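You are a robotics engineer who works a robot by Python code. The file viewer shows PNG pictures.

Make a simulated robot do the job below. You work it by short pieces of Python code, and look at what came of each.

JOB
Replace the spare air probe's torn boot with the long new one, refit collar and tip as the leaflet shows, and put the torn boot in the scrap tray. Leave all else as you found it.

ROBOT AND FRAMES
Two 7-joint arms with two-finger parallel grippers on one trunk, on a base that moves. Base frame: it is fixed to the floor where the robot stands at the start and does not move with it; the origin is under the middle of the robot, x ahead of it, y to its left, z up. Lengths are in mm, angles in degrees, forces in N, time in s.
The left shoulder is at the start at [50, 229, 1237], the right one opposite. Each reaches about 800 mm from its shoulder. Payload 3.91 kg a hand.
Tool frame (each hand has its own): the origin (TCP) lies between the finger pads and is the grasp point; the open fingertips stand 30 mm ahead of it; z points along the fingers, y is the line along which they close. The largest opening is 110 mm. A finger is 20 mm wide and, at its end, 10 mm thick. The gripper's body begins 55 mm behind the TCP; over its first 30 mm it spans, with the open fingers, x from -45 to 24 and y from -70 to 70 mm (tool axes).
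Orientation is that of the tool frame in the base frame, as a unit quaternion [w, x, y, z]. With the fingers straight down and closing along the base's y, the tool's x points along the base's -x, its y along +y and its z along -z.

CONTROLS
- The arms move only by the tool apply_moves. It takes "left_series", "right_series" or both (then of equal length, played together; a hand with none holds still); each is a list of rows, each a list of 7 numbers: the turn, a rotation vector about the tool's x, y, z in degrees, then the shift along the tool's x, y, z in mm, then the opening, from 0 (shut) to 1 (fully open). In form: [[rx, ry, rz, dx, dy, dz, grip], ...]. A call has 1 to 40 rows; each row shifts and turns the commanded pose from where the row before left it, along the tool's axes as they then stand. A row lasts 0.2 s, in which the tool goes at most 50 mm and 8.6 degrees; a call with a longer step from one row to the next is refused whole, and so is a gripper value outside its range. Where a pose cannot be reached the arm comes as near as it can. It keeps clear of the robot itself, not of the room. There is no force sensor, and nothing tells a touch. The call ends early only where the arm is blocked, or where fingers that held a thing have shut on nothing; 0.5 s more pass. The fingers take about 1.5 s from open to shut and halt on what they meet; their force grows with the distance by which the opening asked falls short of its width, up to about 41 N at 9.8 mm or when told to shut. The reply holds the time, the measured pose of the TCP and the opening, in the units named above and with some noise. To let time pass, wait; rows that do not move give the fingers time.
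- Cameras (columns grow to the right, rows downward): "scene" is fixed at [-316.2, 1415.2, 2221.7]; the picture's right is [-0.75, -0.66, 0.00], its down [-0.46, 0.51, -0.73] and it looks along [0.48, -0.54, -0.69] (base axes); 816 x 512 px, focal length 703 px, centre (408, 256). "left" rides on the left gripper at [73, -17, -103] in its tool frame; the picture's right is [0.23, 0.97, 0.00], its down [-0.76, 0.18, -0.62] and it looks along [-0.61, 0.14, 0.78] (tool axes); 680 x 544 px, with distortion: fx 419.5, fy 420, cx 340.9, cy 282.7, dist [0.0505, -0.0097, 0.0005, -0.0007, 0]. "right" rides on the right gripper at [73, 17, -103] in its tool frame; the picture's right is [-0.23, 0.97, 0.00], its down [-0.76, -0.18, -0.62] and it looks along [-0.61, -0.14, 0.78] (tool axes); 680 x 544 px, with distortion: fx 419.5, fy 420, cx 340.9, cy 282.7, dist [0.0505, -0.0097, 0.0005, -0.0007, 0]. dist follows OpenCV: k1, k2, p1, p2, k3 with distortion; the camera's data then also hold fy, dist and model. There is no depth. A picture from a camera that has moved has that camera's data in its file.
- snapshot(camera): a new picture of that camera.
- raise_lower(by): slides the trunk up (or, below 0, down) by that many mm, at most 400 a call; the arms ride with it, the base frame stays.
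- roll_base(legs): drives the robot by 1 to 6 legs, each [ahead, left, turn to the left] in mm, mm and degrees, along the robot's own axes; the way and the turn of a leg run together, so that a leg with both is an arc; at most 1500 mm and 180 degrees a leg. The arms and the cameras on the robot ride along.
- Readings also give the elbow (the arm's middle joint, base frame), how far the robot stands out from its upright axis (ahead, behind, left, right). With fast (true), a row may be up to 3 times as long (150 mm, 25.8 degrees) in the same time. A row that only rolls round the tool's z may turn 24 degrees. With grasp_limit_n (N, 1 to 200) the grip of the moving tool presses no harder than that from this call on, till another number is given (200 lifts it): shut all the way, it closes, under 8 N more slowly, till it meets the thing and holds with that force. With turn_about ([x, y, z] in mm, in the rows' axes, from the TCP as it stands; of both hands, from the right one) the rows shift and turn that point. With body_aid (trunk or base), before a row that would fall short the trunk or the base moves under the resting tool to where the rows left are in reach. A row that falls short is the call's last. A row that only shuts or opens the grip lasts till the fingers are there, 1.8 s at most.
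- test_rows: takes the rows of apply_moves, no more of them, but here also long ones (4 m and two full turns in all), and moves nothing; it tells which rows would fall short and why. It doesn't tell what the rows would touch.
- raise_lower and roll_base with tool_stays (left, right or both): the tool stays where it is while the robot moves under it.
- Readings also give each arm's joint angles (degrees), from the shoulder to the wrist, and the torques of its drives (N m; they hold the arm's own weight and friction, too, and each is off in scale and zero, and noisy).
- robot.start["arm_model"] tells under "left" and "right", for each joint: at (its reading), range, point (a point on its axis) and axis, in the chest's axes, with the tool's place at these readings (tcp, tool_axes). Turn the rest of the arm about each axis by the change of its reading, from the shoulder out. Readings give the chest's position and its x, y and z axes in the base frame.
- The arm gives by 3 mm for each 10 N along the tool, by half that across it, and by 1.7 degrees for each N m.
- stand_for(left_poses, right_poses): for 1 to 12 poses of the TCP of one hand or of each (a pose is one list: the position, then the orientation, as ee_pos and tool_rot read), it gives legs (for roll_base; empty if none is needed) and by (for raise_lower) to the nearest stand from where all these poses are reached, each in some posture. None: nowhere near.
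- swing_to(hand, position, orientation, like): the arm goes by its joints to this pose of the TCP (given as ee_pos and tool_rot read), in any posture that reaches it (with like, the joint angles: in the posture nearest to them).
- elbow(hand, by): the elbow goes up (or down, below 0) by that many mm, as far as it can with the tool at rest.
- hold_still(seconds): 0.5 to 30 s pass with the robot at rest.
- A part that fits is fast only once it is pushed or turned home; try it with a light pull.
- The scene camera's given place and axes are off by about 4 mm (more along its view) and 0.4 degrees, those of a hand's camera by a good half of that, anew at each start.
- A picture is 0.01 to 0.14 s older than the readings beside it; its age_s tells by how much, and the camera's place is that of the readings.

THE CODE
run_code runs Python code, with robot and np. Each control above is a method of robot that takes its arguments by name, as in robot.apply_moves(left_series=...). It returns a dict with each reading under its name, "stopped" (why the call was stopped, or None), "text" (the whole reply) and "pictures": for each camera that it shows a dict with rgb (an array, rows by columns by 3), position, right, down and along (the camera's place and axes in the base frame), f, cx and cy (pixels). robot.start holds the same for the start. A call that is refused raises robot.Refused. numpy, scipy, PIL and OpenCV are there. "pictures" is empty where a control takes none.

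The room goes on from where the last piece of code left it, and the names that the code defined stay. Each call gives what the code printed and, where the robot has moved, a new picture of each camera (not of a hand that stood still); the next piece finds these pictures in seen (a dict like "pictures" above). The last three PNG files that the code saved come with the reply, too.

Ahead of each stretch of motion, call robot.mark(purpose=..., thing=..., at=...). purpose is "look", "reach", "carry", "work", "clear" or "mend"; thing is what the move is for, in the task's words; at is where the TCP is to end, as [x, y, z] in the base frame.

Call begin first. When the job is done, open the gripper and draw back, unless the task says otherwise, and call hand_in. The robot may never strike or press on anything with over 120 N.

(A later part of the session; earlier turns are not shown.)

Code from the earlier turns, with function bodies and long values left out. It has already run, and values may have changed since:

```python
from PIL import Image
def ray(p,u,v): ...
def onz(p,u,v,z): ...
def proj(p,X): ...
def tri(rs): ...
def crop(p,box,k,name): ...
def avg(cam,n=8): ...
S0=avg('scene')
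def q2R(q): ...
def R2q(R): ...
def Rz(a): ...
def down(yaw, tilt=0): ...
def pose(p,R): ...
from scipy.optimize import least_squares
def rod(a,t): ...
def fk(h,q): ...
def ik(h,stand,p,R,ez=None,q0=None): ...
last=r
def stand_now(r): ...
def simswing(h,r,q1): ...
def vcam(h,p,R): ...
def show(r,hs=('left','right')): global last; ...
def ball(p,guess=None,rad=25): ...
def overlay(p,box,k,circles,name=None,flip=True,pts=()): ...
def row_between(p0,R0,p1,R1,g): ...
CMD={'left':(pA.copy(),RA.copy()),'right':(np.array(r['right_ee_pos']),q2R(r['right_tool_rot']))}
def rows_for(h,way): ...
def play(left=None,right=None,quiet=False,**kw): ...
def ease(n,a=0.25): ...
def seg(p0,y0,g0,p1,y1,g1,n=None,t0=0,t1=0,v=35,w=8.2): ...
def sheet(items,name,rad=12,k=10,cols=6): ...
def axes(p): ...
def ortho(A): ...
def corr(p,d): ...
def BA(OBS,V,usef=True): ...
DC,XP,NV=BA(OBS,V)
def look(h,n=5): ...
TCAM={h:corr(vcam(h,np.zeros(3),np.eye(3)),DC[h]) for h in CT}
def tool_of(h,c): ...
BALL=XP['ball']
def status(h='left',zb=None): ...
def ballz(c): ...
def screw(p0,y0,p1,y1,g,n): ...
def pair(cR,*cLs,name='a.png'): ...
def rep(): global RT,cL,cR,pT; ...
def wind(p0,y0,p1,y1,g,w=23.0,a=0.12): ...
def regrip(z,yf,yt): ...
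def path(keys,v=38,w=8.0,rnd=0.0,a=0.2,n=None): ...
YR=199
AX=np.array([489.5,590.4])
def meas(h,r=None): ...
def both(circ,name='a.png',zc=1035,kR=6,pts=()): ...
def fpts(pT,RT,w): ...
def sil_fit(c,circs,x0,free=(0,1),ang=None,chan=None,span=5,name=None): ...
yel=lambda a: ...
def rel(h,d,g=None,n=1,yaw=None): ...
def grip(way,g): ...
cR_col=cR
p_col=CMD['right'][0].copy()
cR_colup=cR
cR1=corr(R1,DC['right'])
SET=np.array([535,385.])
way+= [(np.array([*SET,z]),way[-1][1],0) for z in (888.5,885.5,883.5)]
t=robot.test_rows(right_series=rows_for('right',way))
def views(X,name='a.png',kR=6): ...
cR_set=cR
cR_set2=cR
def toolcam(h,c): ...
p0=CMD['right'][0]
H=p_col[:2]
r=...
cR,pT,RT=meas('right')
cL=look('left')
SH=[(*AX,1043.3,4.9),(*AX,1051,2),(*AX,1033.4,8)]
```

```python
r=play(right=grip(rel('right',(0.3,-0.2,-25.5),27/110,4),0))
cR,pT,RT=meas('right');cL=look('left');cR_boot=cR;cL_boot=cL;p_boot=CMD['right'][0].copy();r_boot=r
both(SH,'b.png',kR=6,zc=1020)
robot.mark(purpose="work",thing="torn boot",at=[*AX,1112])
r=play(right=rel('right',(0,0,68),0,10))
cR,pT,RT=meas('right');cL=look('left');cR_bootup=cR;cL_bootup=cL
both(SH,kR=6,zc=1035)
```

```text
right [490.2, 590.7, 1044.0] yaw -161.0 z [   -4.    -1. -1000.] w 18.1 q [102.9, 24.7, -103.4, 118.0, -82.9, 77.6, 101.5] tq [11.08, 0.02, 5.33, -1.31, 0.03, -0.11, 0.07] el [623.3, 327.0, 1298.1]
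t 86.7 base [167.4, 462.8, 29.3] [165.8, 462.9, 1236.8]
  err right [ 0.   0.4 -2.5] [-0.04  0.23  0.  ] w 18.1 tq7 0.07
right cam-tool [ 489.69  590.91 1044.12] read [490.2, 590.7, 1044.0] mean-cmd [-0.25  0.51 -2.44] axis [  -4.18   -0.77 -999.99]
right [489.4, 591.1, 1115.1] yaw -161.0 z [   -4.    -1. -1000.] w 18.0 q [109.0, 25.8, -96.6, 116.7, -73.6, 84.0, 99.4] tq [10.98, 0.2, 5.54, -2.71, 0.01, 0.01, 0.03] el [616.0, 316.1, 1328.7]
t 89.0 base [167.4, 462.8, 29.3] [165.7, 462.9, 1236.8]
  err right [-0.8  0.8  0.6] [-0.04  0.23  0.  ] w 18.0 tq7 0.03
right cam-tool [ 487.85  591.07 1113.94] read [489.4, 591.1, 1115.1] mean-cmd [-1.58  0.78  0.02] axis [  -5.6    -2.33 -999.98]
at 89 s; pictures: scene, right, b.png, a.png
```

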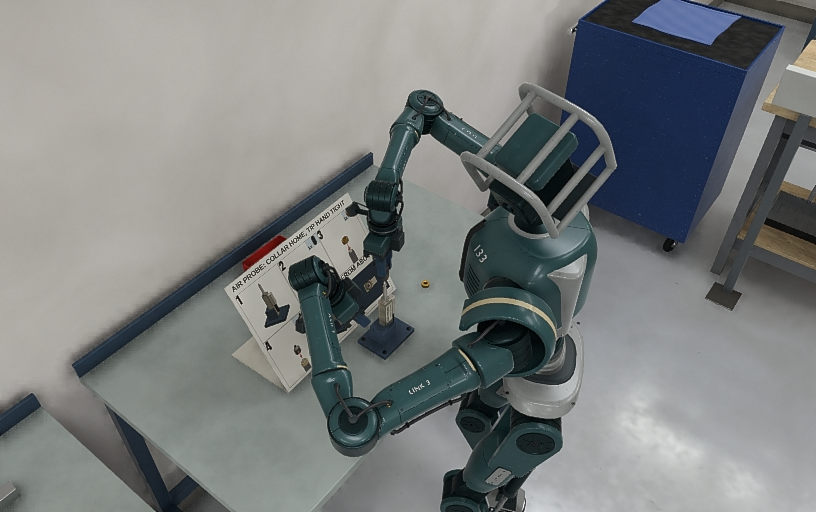

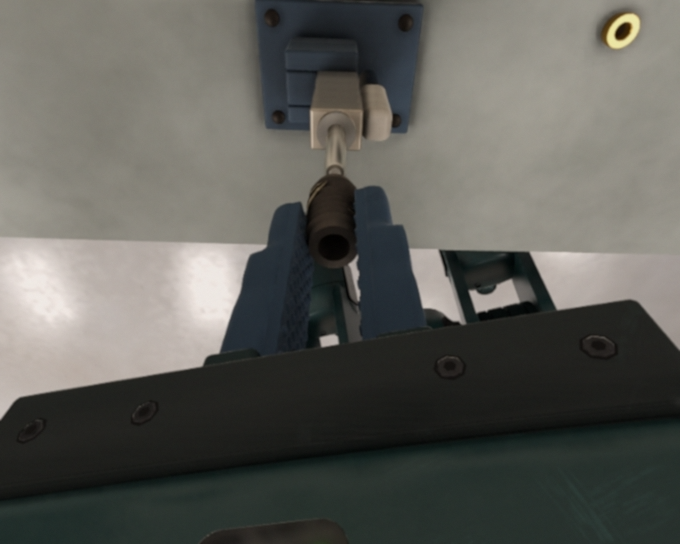

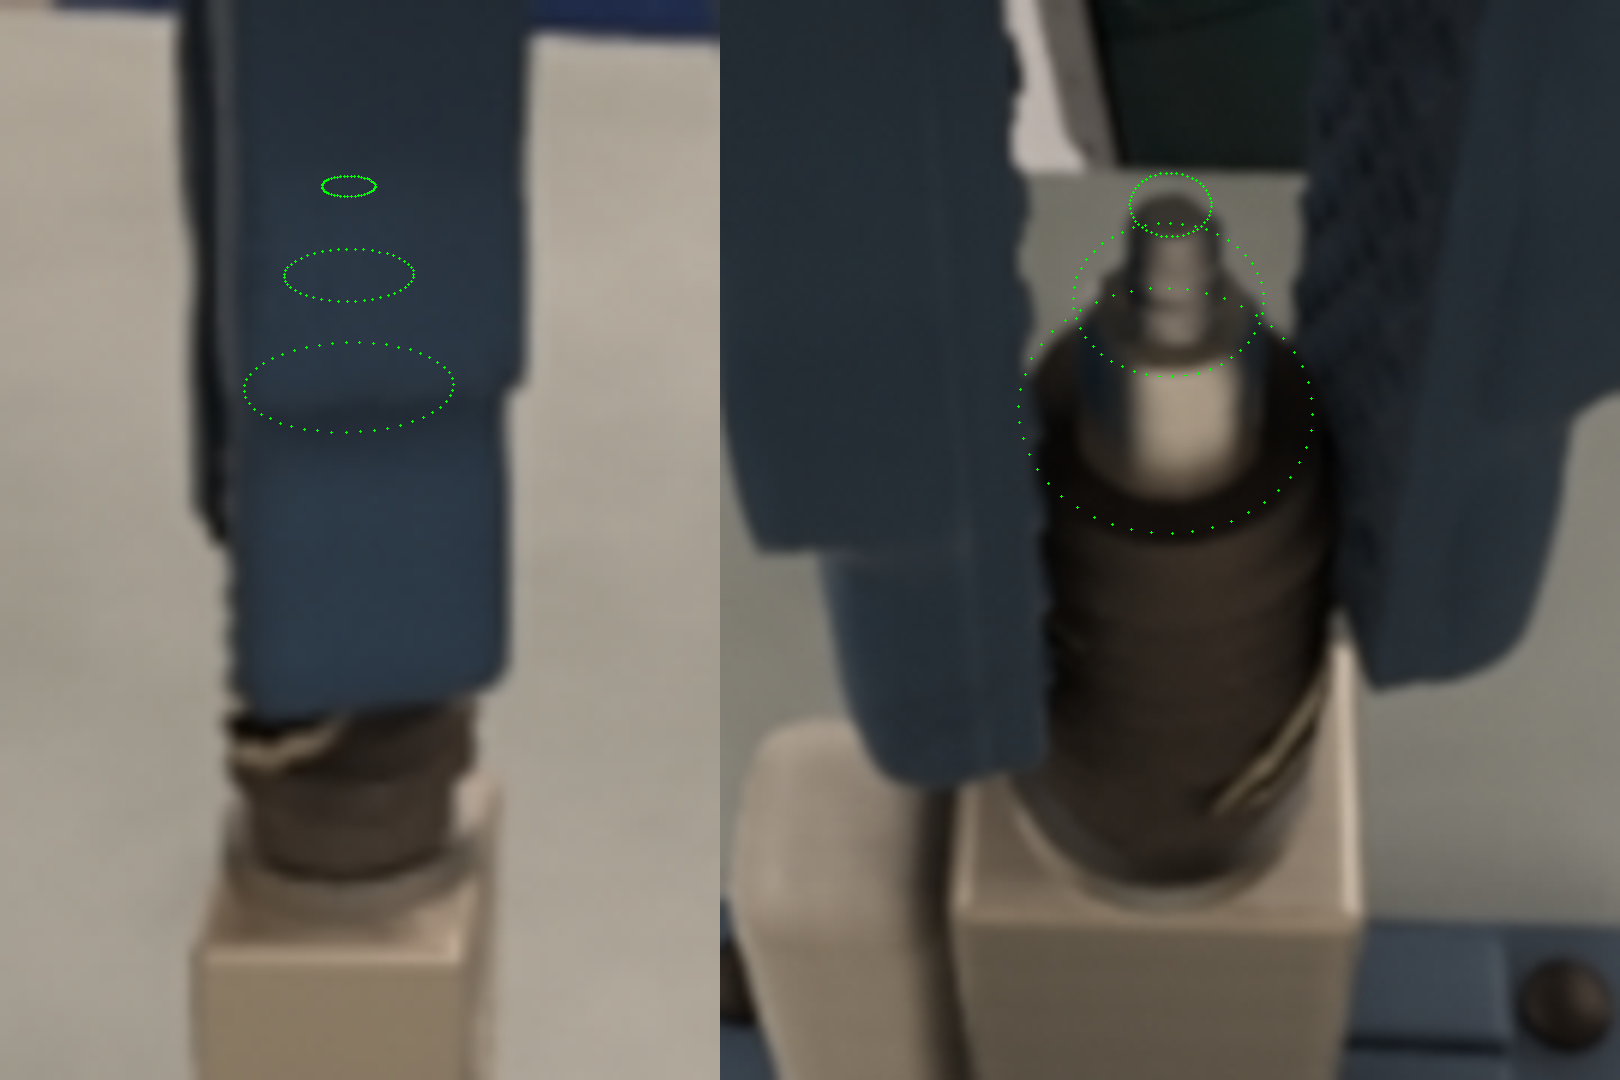

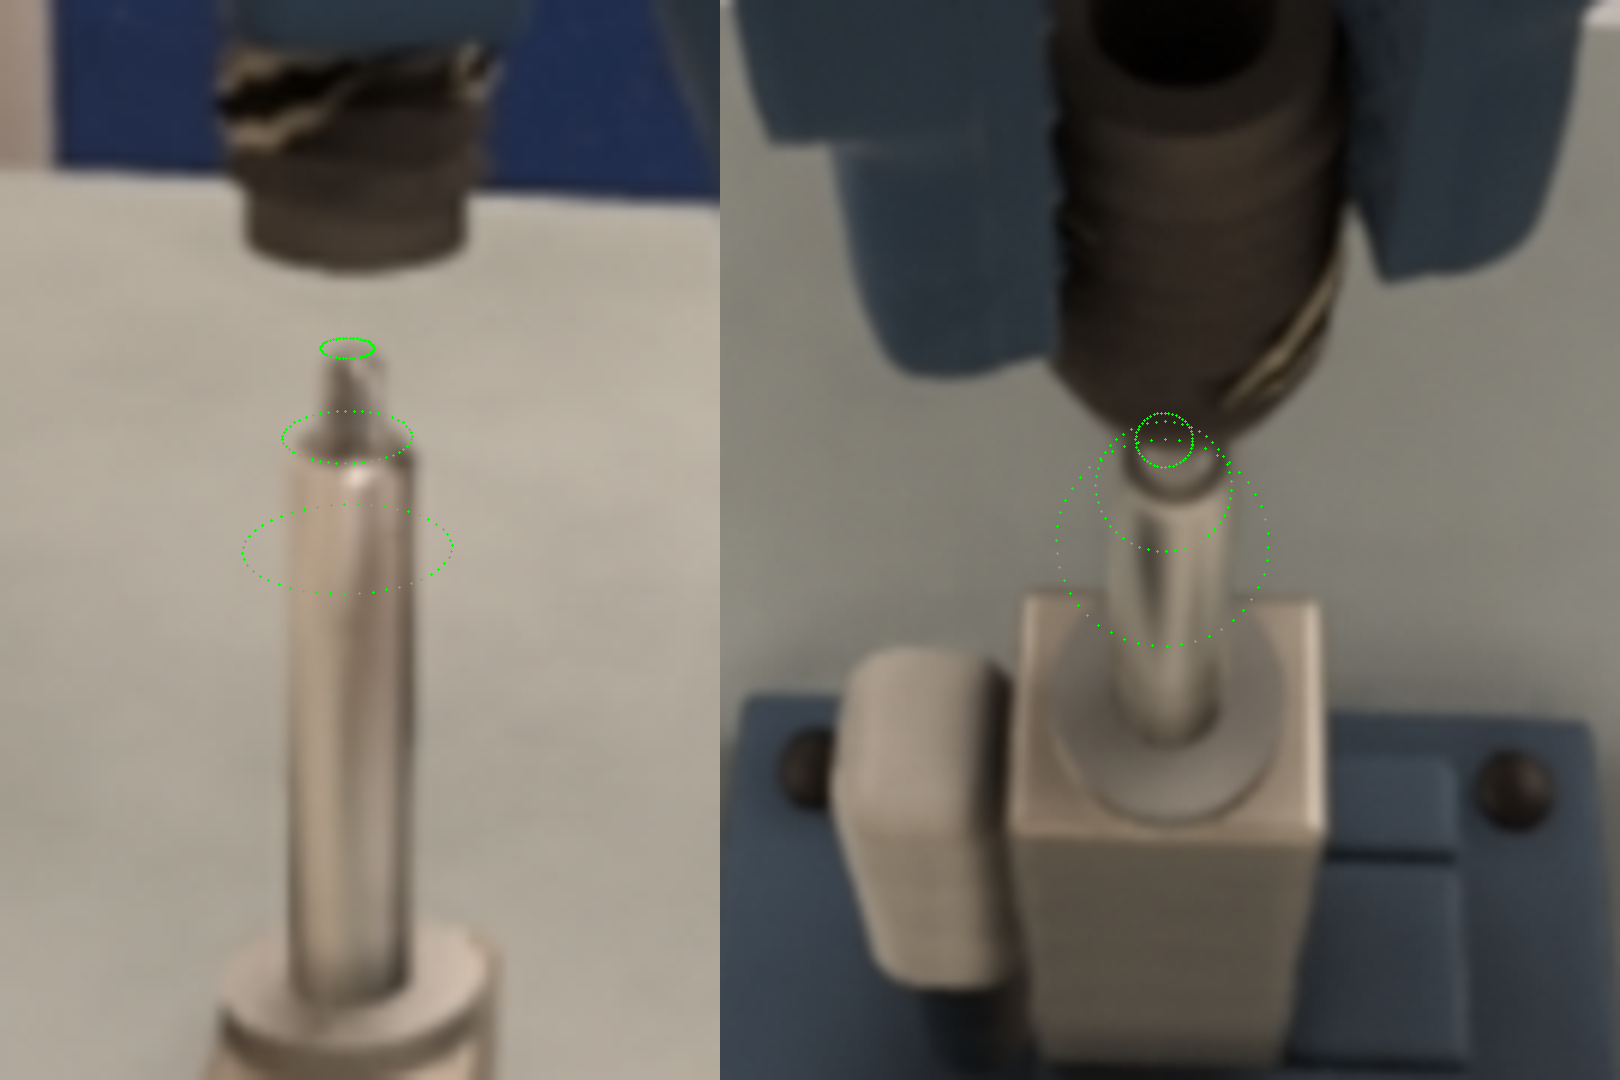

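```python
ZT=849
Wp=[BALL,XP['B2'],XP['B4'],[581.95,453.58,853],[535.4,386.7,855]]
Ip=[(383.8,276.3),(363,338.4),(408.2,328),(395.7,288.3),(424.6,283.8)]
def f(d):
    c=corr(S0,d);return np.r_[((proj(c,Wp)-Ip)/0.4).ravel(),d[:2]/4,d[2]/8,d[3:]/0.4]
o=least_squares(f,np.zeros(6));print(o.x,o.fun);DC['scene']=o.x;cS=corr(S0,o.x)
nrm=np.cross(XP['g2']-XP['g1'],XP['g3']-XP['g2']);nrm/=np.linalg.norm(nrm)
def onplane(c,u,v):
    o_,d=ray(c,u,v);return o_+d*((XP['g2']-o_)@nrm)/(d@nrm)
LT1,LT2=onplane(cS,223.6,288),onplane(cS,347.2,191.6);print('leaf top',LT1,LT2)
for z in (875,885,895): print(z,onz(cS,241.7,262.5,z),onz(cS,279,234.7,z))
print('boot',onz(cS,388.9,200.7,ZT+40),onz(cR1,209.7,345.5,ZT+40))
p0=CMD['right'][0]
way=path([(*p0,YR,0,0),(620,555,1150,168,0,0),(820,500,1150,120,0,0)],rnd=80,v=40)
t=robot.test_rows(right_series=rows_for('right',way));print(len(way),t['text'])
for x in (870,900,930):
    print(x,robot.stand_for(right_poses=[pose((x,590,905),down(120))])['text'])
```

```text
[ 1.57 -0.84  3.89  0.02 -0.02 -0.17] [ 0.59 -0.26  0.76 -0.2  -0.65 -0.11 -0.92  1.56  0.21 -0.99  0.39 -0.21
  0.49  0.06 -0.06 -0.43]
leaf top [ 690.93  884.11 1114.25] [ 727.04  470.37 1118.55]
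875 [950.12 676.56 875.  ] [961.52 532.74 875.  ]
885 [940.71 682.02 885.  ] [952.03 539.27 885.  ]
895 [931.3  687.49 895.  ] [942.53 545.81 895.  ]
boot [820.02 221.64 889.  ] [818.53 222.92 889.  ]
12 every row is in reach
870 legs: [[0.0, 0.0, 60.0]]
by: -300.0
900 legs: [[0.0, 0.0, 60.0]]
by: -300.0
930 legs: [[0.0, 0.0, 60.0]]
by: -300.0
at 89 s; pictures: scene
```

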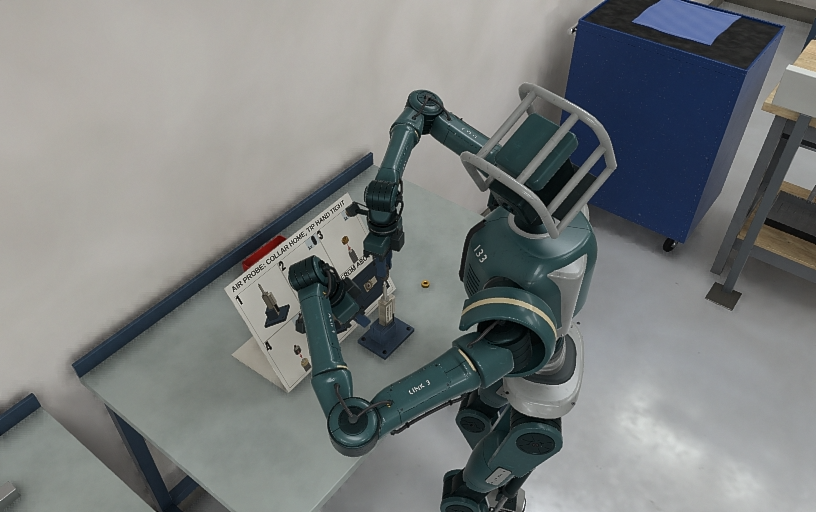

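```python
LB2=np.array([582,453.6,852.]);LB1=LB2+(LT1-LT2);LB1[2]=852
uu,vv=np.meshgrid(np.linspace(0,1,43),np.linspace(0,1,31))
LEAF=(LB2+uu.reshape(-1,1)*(LB1-LB2)+vv.reshape(-1,1)*(LT2-LB2))
def dseg(P,a,b):
    t=np.clip((P-a)@(b-a)/((b-a)@(b-a)),0,1);return np.min(np.linalg.norm(P-a-t[:,None]*(b-a),axis=1))
def dbox(P,p,R,lo,hi):
    Q=(P-p)@R;return np.min(np.linalg.norm(np.maximum(0,np.maximum(np.array(lo)-Q,Q-np.array(hi))),axis=1))
def clear(p,R,pts,P=LEAF):
    return np.array([dbox(P,p,R,(-11,-30,-55),(11,30,52)),dbox(P,p,R,(-55,-75,-150),(40,75,-55)),dbox(P,p,R,(40,-10,-140),(110,45,-90)),dseg(P,pts[4],pts[5])-55,dseg(P,pts[3],pts[4])-60,dseg(P,pts[1],pts[3])-60]).round(0)
st=stand_now(last);print(st)
HOV=(845,420,1075,262,-30,0)
way=path([(*p0,YR,0,0),(590,400,1125,222,-5,0),(790,330,1110,250,-20,0),HOV],rnd=[100,60],v=40)
t=robot.test_rows(right_series=rows_for('right',way));print(len(way),t['text'])
for ez in (1200,1330):
    q=np.array(last['right_joint angles'])
    for p_,R_,g in way[1::2]+[way[-1],(np.array([880,560,901.]),down(258,-40),0),(np.array([890,560,901.]),down(252,-42),0)]:
        q,e,pts=ik('right',st,p_,R_,ez,q);print(p_.round(0),q.round(0),round(e,1),pts[3].round(0),clear(p_,R_,pts))
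print(proj(vcam('right',way[-1][0],way[-1][1]),[[950,540,885],[940,682,885],[850,530,885],[840,675,885],[850,320,850]]))
```

```text
(165.7, 462.9, np.float64(29.21543276337499), 1236.8)
15 every row is in reach
[ 508.  556. 1116.] [ 81.  30. -66. 122. -88. 111.  97.] 0.0 [ 629.  302. 1200.] [141. 157. 129. 134. 129. 151.]
[ 544.  487. 1120.] [ 78.  46. -61. 129. -86. 111.  79.] 0.0 [ 621.  216. 1200.] [112. 129. 117. 173. 176. 228.]
[ 592.  423. 1122.] [ 73.  62. -54. 130. -87. 108.  54.] 0.0 [ 588.  132. 1200.] [ 87. 116. 109. 194. 244. 312.]
[ 657.  378. 1120.] [ 63.  72. -45. 122. -91. 101.  24.] 0.0 [ 553.   84. 1200.] [ 72. 106. 111. 185. 292. 352.]
[ 732.  350. 1114.] [ 59.  75. -42. 108. -92.  93.  -3.] 0.0 [ 543.   73. 1200.] [ 83. 100. 125. 189. 308. 360.]
[ 805.  360. 1099.] [ 67.  69. -54.  89. -88.  84. -28.] 0.0 [ 564.   97. 1200.] [106.  89. 142. 191. 287. 342.]
[ 839.  410. 1079.] [ 74.  61. -64.  77. -82.  77. -39.] 0.0 [ 590.  136. 1200.] [100.  63. 133. 165. 245. 308.]
[ 845.  420. 1075.] [ 75.  59. -66.  74. -81.  76. -42.] 0.0 [ 595.  145. 1200.] [102.  60. 133. 161. 236. 299.]
[880. 560. 901.] [  76.   32. -106.   40.  -40.   41.  -66.] 0.1 [ 623.  289. 1165.] [189.  98. 154.  51.  84. 153.]
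[890. 560. 901.] [  85.   27. -136.   42.   -1.   32.  -77.] 0.0 [ 629.  310. 1198.] [197. 103. 159.  41.  72. 145.]
[ 508.  556. 1116.] [111.  33. -98. 122. -74.  84.  93.] 0.0 [ 617.  277. 1330.] [141. 157. 129. 206. 206. 247.]
[ 544.  487. 1120.] [ 117.   49. -103.  129.  -75.   84.   75.] 0.0 [ 601.  189. 1330.] [112. 129. 117. 211. 249. 312.]
[ 592.  423. 1122.] [ 131.   64. -120.  130.  -76.   82.   50.] 0.0 [ 560.  112. 1330.] [ 87. 116. 109. 196. 307. 367.]
[ 657.  378. 1120.] [ 149.   70. -143.  122.  -77.   75.   21.] 0.0 [ 526.   73. 1330.] [ 72. 106. 111. 185. 344. 385.]
[ 732.  350. 1114.] [ 147.   73. -145.  108.  -75.   70.   -6.] 0.0 [ 525.   67. 1314.] [ 83. 100. 125. 189. 348. 385.]
[ 805.  360. 1099.] [ 135.   64. -145.   89.  -58.   59.  -36.] 0.0 [ 554.  103. 1328.] [106.  89. 142. 191. 324. 372.]
[ 839.  410. 1079.] [ 124.   54. -143.   76.  -40.   52.  -54.] 0.0 [ 586.  155. 1330.] [100.  63. 133. 165. 276. 337.]
[ 845.  420. 1075.] [ 122.   52. -144.   74.  -35.   52.  -58.] 0.0 [ 592.  168. 1330.] [102.  60. 133. 161. 265. 328.]
[880. 560. 901.] [  87.   25. -145.   40.    9.   37.  -85.] 0.0 [ 628.  323. 1206.] [189.  98. 154.  36.  64. 138.]
[890. 560. 901.] [  87.   25. -145.   42.   12.   32.  -83.] 0.0 [ 629.  320. 1206.] [197. 103. 159.  36.  66. 140.]
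[[ 462.05    9.15]
 [ 379.58 -226.13]
 [ 326.52   84.65]
 [ 237.58 -134.34]
 [ 415.16  342.54]]
at 89 s; pictures: scene
```

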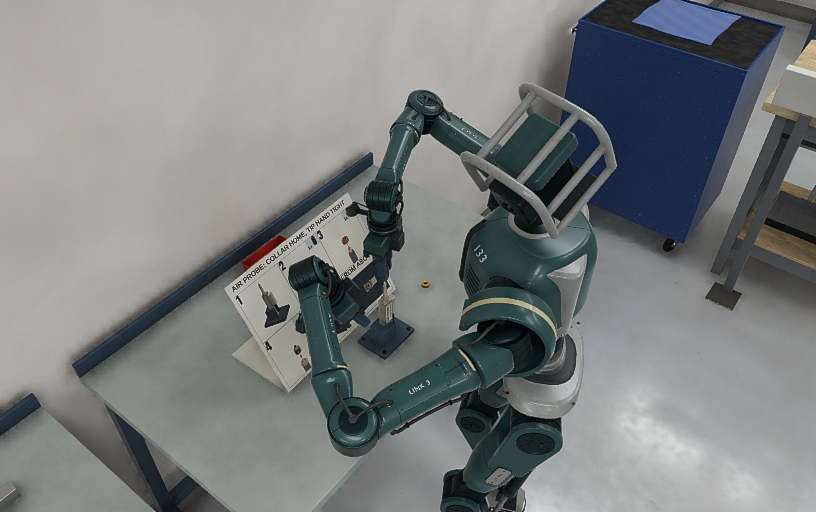

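```python
MID=(815,355,1100,250,-22,0);HOV=(882,485,1020,255,-40,0)
w1=path([(*p0,YR,0,0),(590,400,1125,222,-5,0),(750,335,1115,243,-15,0),MID],rnd=[100,35],v=40)
w2=path([MID,HOV],v=36)
q=np.array(last['right_joint angles'])
mn=[]
for p_,R_,g in w1+w2:
    q,e,pts=ik('right',st,p_,R_,1330,q);mn.append(clear(p_,R_,pts))
print(np.min(mn,0));print(robot.test_rows(right_series=rows_for('right',w1+w2))['text'])
assert np.min(mn)>45
robot.mark(purpose="carry",thing="torn boot",at=[885,560,901])
r=play(right=w1);cRm=look('right');Image.fromarray(cRm['rgb'].astype(np.uint8)).save('a.png')
if not r['stopped']:
    r=play(right=w2);cR=look('right');cRh=cR
```

```text
[ 75.  57. 109. 112. 192. 230.]
every row is in reach
right [815.4, 356.4, 1098.9] yaw -110.1 z [ 135.  348. -928.] w 18.0 q [101.5, 71.2, -98.0, 86.9, -77.2, 73.1, -26.3] tq [9.64, -1.86, 6.35, -1.27, 0.05, -0.47, 0.07] el [563.5, 96.9, 1257.3]
t 92.3 base [167.4, 462.8, 29.3] [164.4, 461.6, 1237.0]
  err right [ 0.4  1.4 -1.1] [-0.2  -0.35 -0.24] w 18.0 tq7 0.07
right [882.1, 488.0, 1016.5] yaw -105.1 z [ 162.  622. -766.] w 18.0 q [83.3, 51.1, -93.1, 62.9, -61.7, 49.5, -46.5] tq [13.92, 0.22, 5.63, -0.82, 0.25, -0.58, 0.07] el [613.3, 191.1, 1211.9]
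t 93.9 base [167.4, 462.8, 29.3] [164.6, 461.6, 1237.2]
  err right [ 0.1  3.  -3.5] [0.08 0.22 0.12] w 18.0 tq7 0.07
at 94 s; pictures: scene, right, a.png
```

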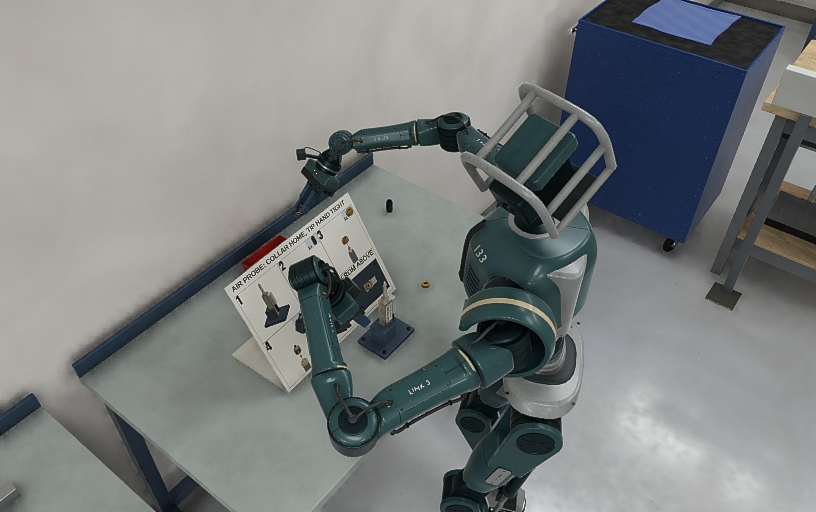

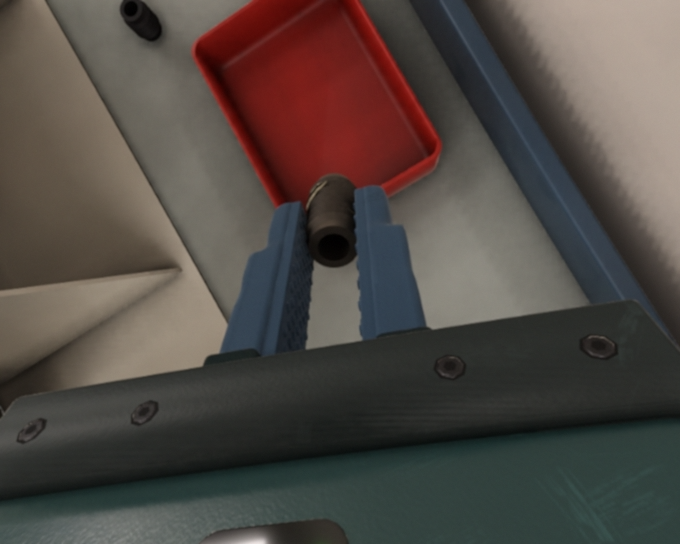

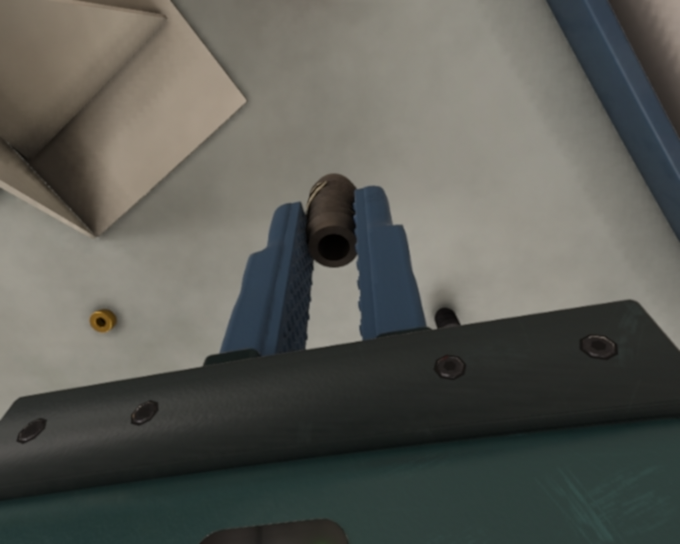

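```python
def bootc(x,y,L,z0=None):
    z0=ZT if z0 is None else z0
    return [(x,y,z0,8),(x,y,z0+5,9.6),(x,y,z0+L-5,9.6),(x,y,z0+L,8),(x,y,z0+L,5)]
a=[]
for L in (30,40):
    X=onz(cRh,130.5,8,ZT+L);print(L,X);a.append(overlay(cRh,(110,-5,170,55),10,bootc(X[0],X[1],L),flip=False))
b=[]
for L in (30,40):
    X=onz(cR1,209.4,345.6,ZT+L);print(L,X);b.append(overlay(cR1,(193,315,233,355),15,bootc(X[0],X[1],L),flip=False))
Image.fromarray(np.vstack([np.hstack(a),np.hstack(b)])).save('a.png')
b=[]
for L in (30,40):
    X=onz(cS,388.9,200.9,ZT+L);print(L,X);b.append(overlay(cS,(377,193,401,219),24,bootc(X[0],X[1],L),flip=False))
Image.fromarray(np.hstack(b)).save('b.png')
print(tri([ray(cRh,444,150),ray(cS,279.5,234.7)]))
for z in (880,):
    print([onz(cRh,u,v,z) for u,v in ((192,47),(444,150),(276,205),(357,0))])
```

```text
30 [812.54 720.94 879.  ]
40 [815.82 711.47 889.  ]
30 [827.9  215.48 879.  ]
40 [818.62 222.4  889.  ]
30 [827.9 213.4 879. ]
40 [819.37 222.34 889.  ]
(array([955.02, 536.76, 881.95]), [1.12, 1.12])
[array([840.08, 675.52, 880.  ]), array([956.35, 538.01, 880.  ]), array([847.22, 555.45, 880.  ]), array([948.33, 647.38, 880.  ])]
at 94 s; pictures: a.png, b.png
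```

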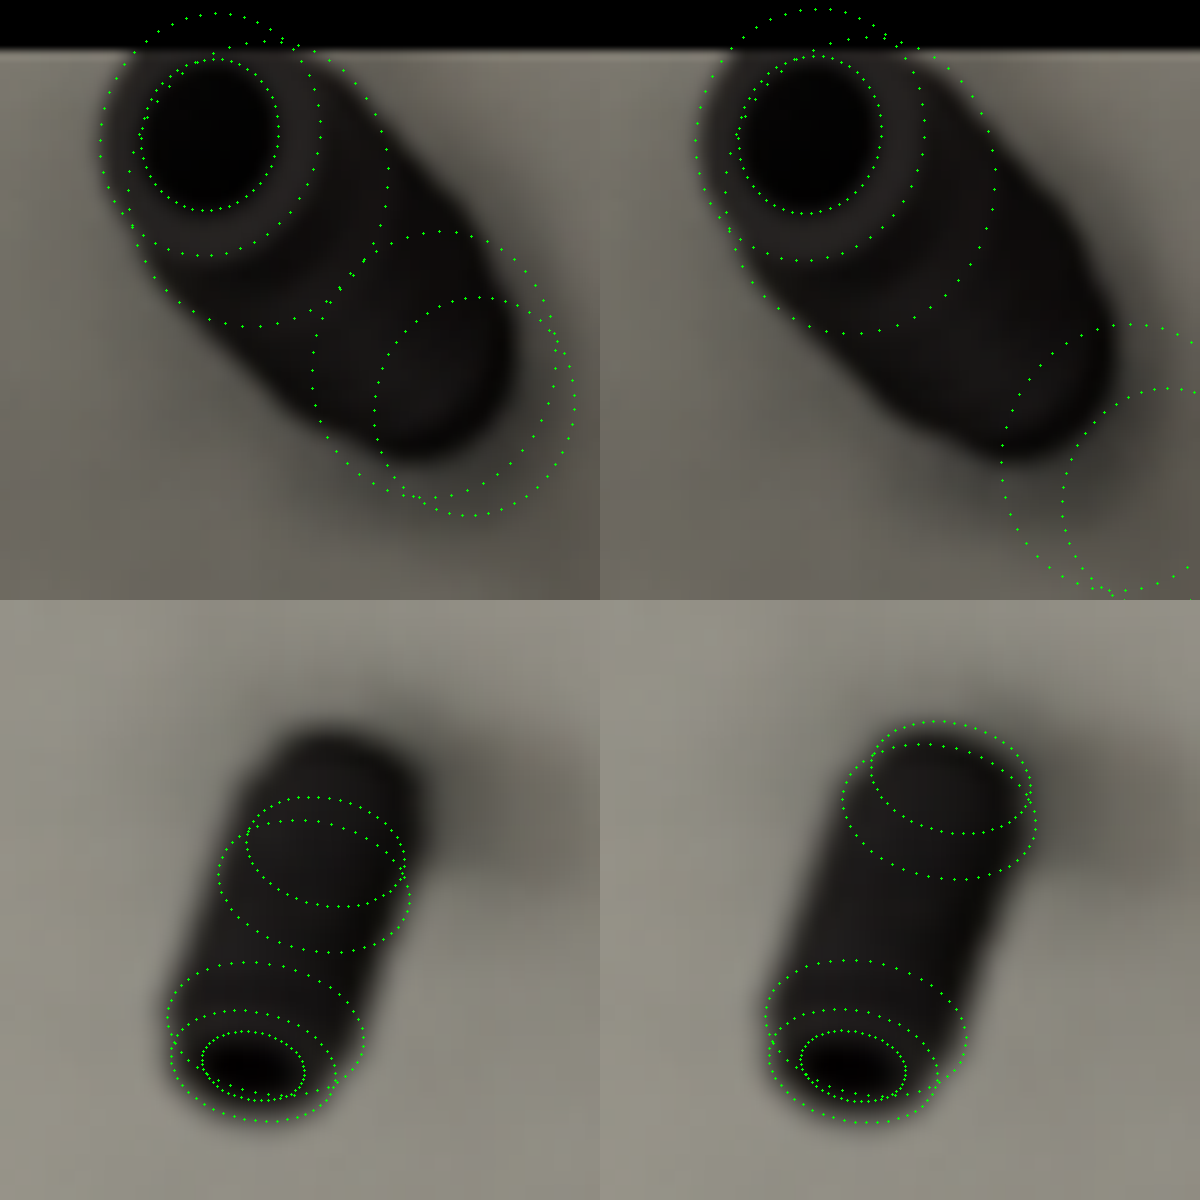

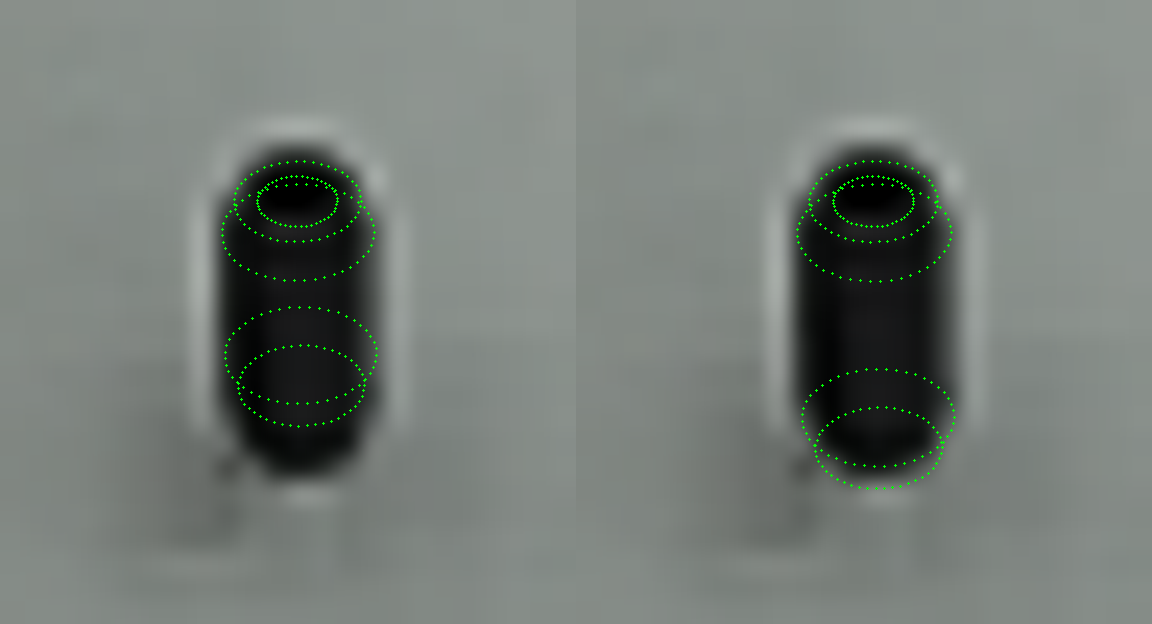

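```python
def offs(h,c=None):
    c=c or look(h,1);return (tool_of(h,c)[0]+np.array(last[h+'_ee_pos']))/2-CMD[h][0]
of=offs('right',cR);print(of)
Rt=down(255,-45);pt=np.array([893,600,858.5])-51*Rt[:,2]
way=path([HOV,(*(pt-of+[0,-8,25]),255,-45,0),(*(pt-of),255,-45,0)],rnd=12,v=24,a=0.3)
q=np.array(last['right_joint angles']);mn=[]
for p_,R_,g in way:
    q,e,pts=ik('right',st,p_,R_,1330,q);mn.append(clear(p_,R_,pts))
print(np.min(mn,0));t=robot.test_rows(right_series=rows_for('right',way))['text'];print(t)
assert np.min(mn)>30 and t.startswith('every')
robot.mark(purpose="carry",thing="torn boot",at=list(pt))
r=play(right=way);cR,pT,RT=meas('right')
crop(cR,(130,20,550,350),3,'a.png')
```

```text
[ 0.02  2.13 -3.58]
[132.  65. 131.  41.  67. 140.]
every row is in reach
right [884.7, 564.0, 897.9] yaw -104.9 z [ 183.  681. -709.] w 18.0 q [67.4, 32.7, -85.3, 40.6, -55.1, 40.2, -62.7] tq [13.83, 1.54, 4.11, -0.37, 0.3, -0.46, -0.03] el [614.0, 278.3, 1135.8]
t 95.9 base [167.4, 462.8, 29.3] [164.3, 461.5, 1237.2]
  err right [ 1.06  0.96 -0.24] [-0.14 -0.03  0.03] w 18.0 tq7 -0.03
right cam-tool [882.85 563.77 897.3 ] read [884.7, 564.0, 897.9] mean-cmd [ 0.13  0.85 -0.54] axis [ 182.46  681.15 -709.05]
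at 96 s; pictures: scene, right, a.png
```

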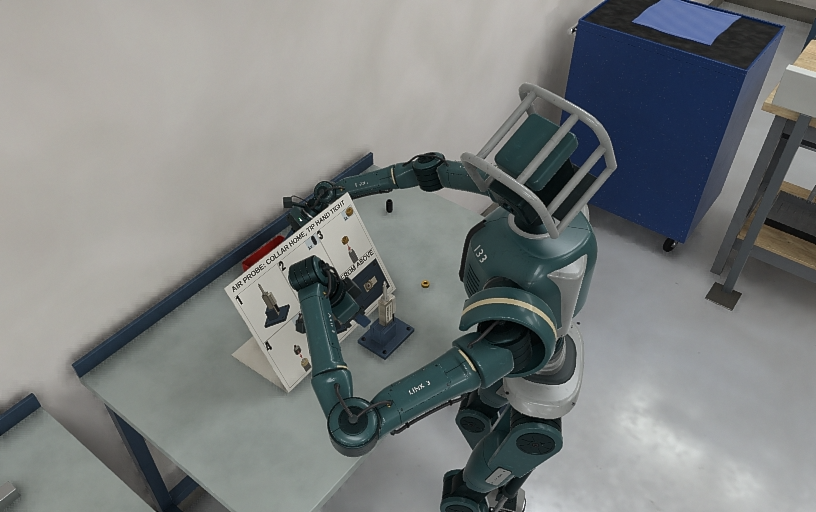

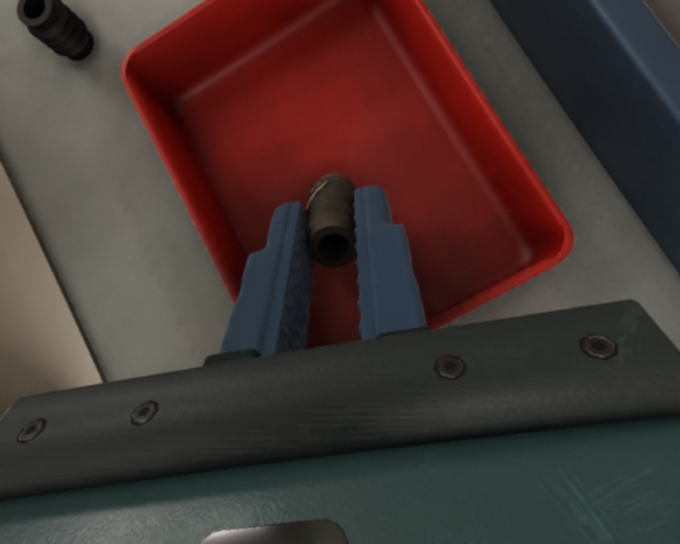

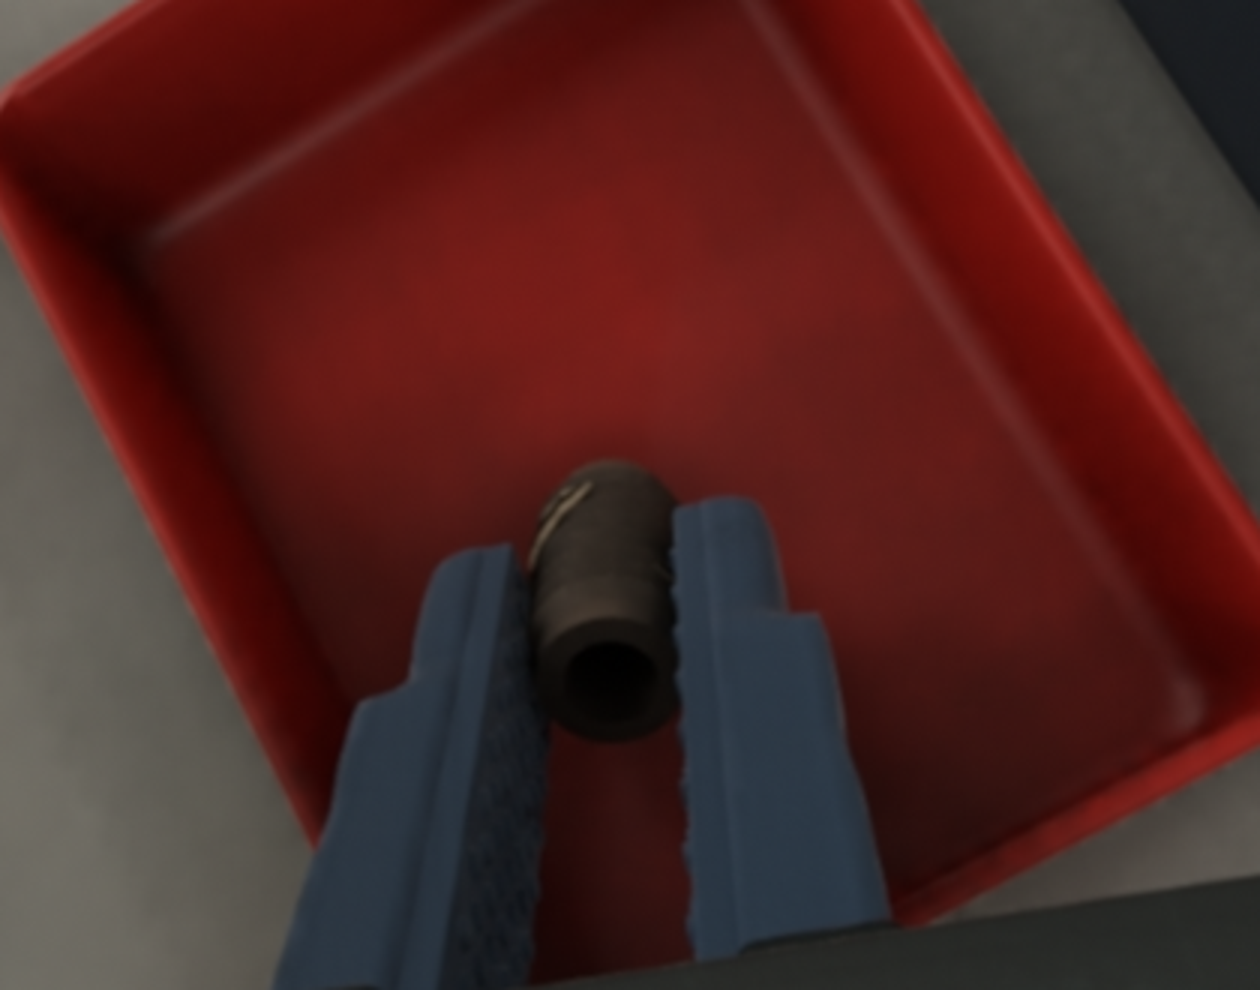

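```python
print('short boot top',tri([ray(cRh,130.5,8),ray(cR,32,5)]))
a=[]
for L in (26,40):
    X=onz(cR,32,5,ZT+L);a.append(overlay(cR,(5,-10,115,80),7,bootc(X[0],X[1],L),flip=False))
Image.fromarray(np.hstack(a)).save('b.png')
r=play(right=rel('right',(0,0,-3.5),0,2),quiet=True)
robot.mark(purpose="clear",thing="torn boot",at=[870,470,1010])
r=play(right=rel('right',(0,0,0),32/110,1));cR=look('right')
crop(cR,(130,20,550,350),2,'a.png')
```

```text
short boot top (array([812.14, 721.6 , 878.12]), [0.18, 0.18])
t 96.4 base [167.3, 462.8, 29.3] [164.5, 463.7, 1236.9]
  err right [1.06 0.86 3.06] [ 0.21 -0.16 -0.18] w 18.0 tq7 0.0
right [884.7, 563.4, 893.4] yaw -104.9 z [ 186.  685. -704.] w 32.3 q [66.7, 32.4, -84.7, 39.8, -54.6, 40.2, -63.9] tq [14.72, 1.38, 4.15, -0.43, 0.36, -0.35, 0.07] el [612.0, 284.3, 1130.8]
t 97.1 base [167.4, 462.8, 29.3] [164.2, 463.0, 1237.1]
  err right [ 1.06  0.36 -1.24] [ 0.2  -0.22 -0.04] w 32.3 tq7 0.07
at 97 s; pictures: scene, right, b.png, a.png
```

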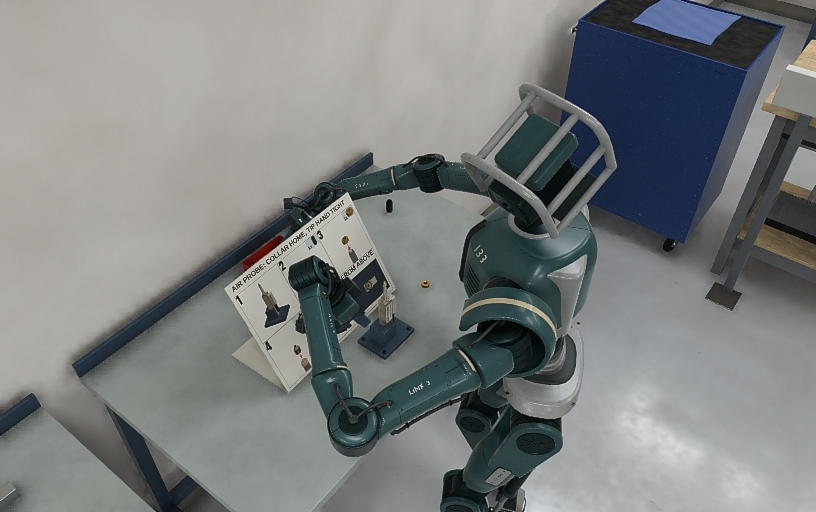

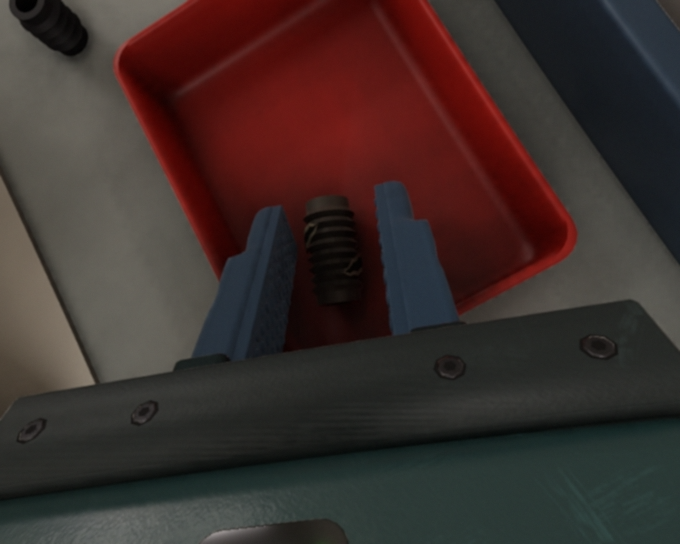

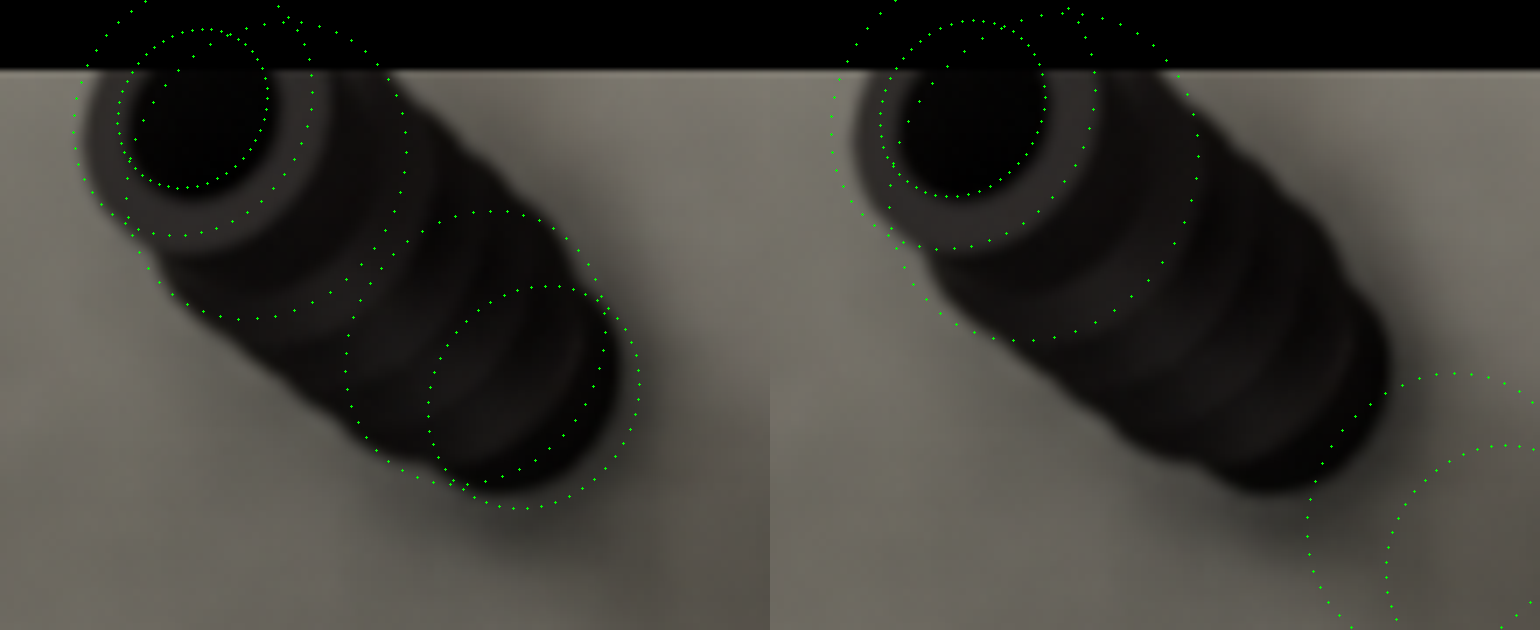

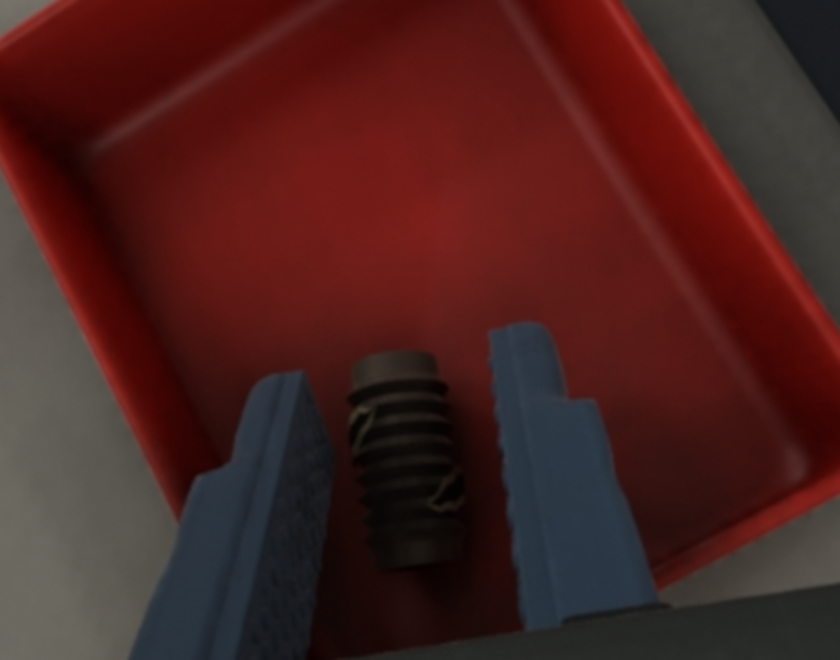

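```python
p0=CMD['right'][0];NB=np.array([819,222.]);g=32/110
way=path([(*p0,255,-45,g),(878,520,965,255,-43,g),(860,390,1005,240,-25,36/110),(*NB,995,YR,0,40/110),(*NB,945,YR,0,40/110)],rnd=[30,60,30],v=40)
q=np.array(last['right_joint angles']);mn=[]
for p_,R_,g in way:
    q,e,pts=ik('right',st,p_,R_,1300,q);mn.append(clear(p_,R_,pts))
print(np.min(mn,0));t=robot.test_rows(right_series=rows_for('right',way))['text'];print(t)
assert np.min(mn)>30 and t.startswith('every')
robot.mark(purpose="reach",thing="long new boot",at=[*NB,900])
r=play(right=way);cR,pT,RT=meas('right');cR_nb1=cR
dark=lambda a:-np.log(a.mean(2)+25)
fit=sil_fit(cR,[(ZT,8),(ZT+5,9.5),(ZT+35,9.5),(ZT+40,8)],NB,chan=dark,span=8);print(fit)
c0=proj(cR,[*fit[0],ZT+20]).astype(int)
cb=dict(cR);cb['rgb']=255*(cR['rgb']/255)**0.55
overlay(cb,(c0[0]-45,c0[1]-50,c0[0]+45,c0[1]+50),10,bootc(*fit[0],40),'a.png')
```

```text
[134.  58. 124.  47.  79. 150.]
every row is in reach
right [819.2, 223.3, 942.9] yaw -161.1 z [   -0.     2. -1000.] w 41.0 q [91.8, 70.5, -113.0, 73.1, -82.8, 69.9, 11.5] tq [9.52, -0.66, 5.34, -1.48, -0.08, -0.12, 0.06] el [565.6, 97.8, 1234.0]
t 100.5 base [167.4, 462.8, 29.3] [165.3, 463.7, 1238.6]
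  err right [ 0.2  1.3 -2.1] [ 0.11  0.02 -0.11] w 41.0 tq7 0.06
right cam-tool [819.02 222.84 942.94] read [819.2, 223.3, 942.9] mean-cmd [ 0.11  1.07 -2.08] axis [   -1.97     1.4  -1000.  ]
(array([822.27, 219.52]), np.float64(0.0), np.float64(0.03902914630874514), np.float64(0.12007579461918622))
at 101 s; pictures: scene, right, a.png
```

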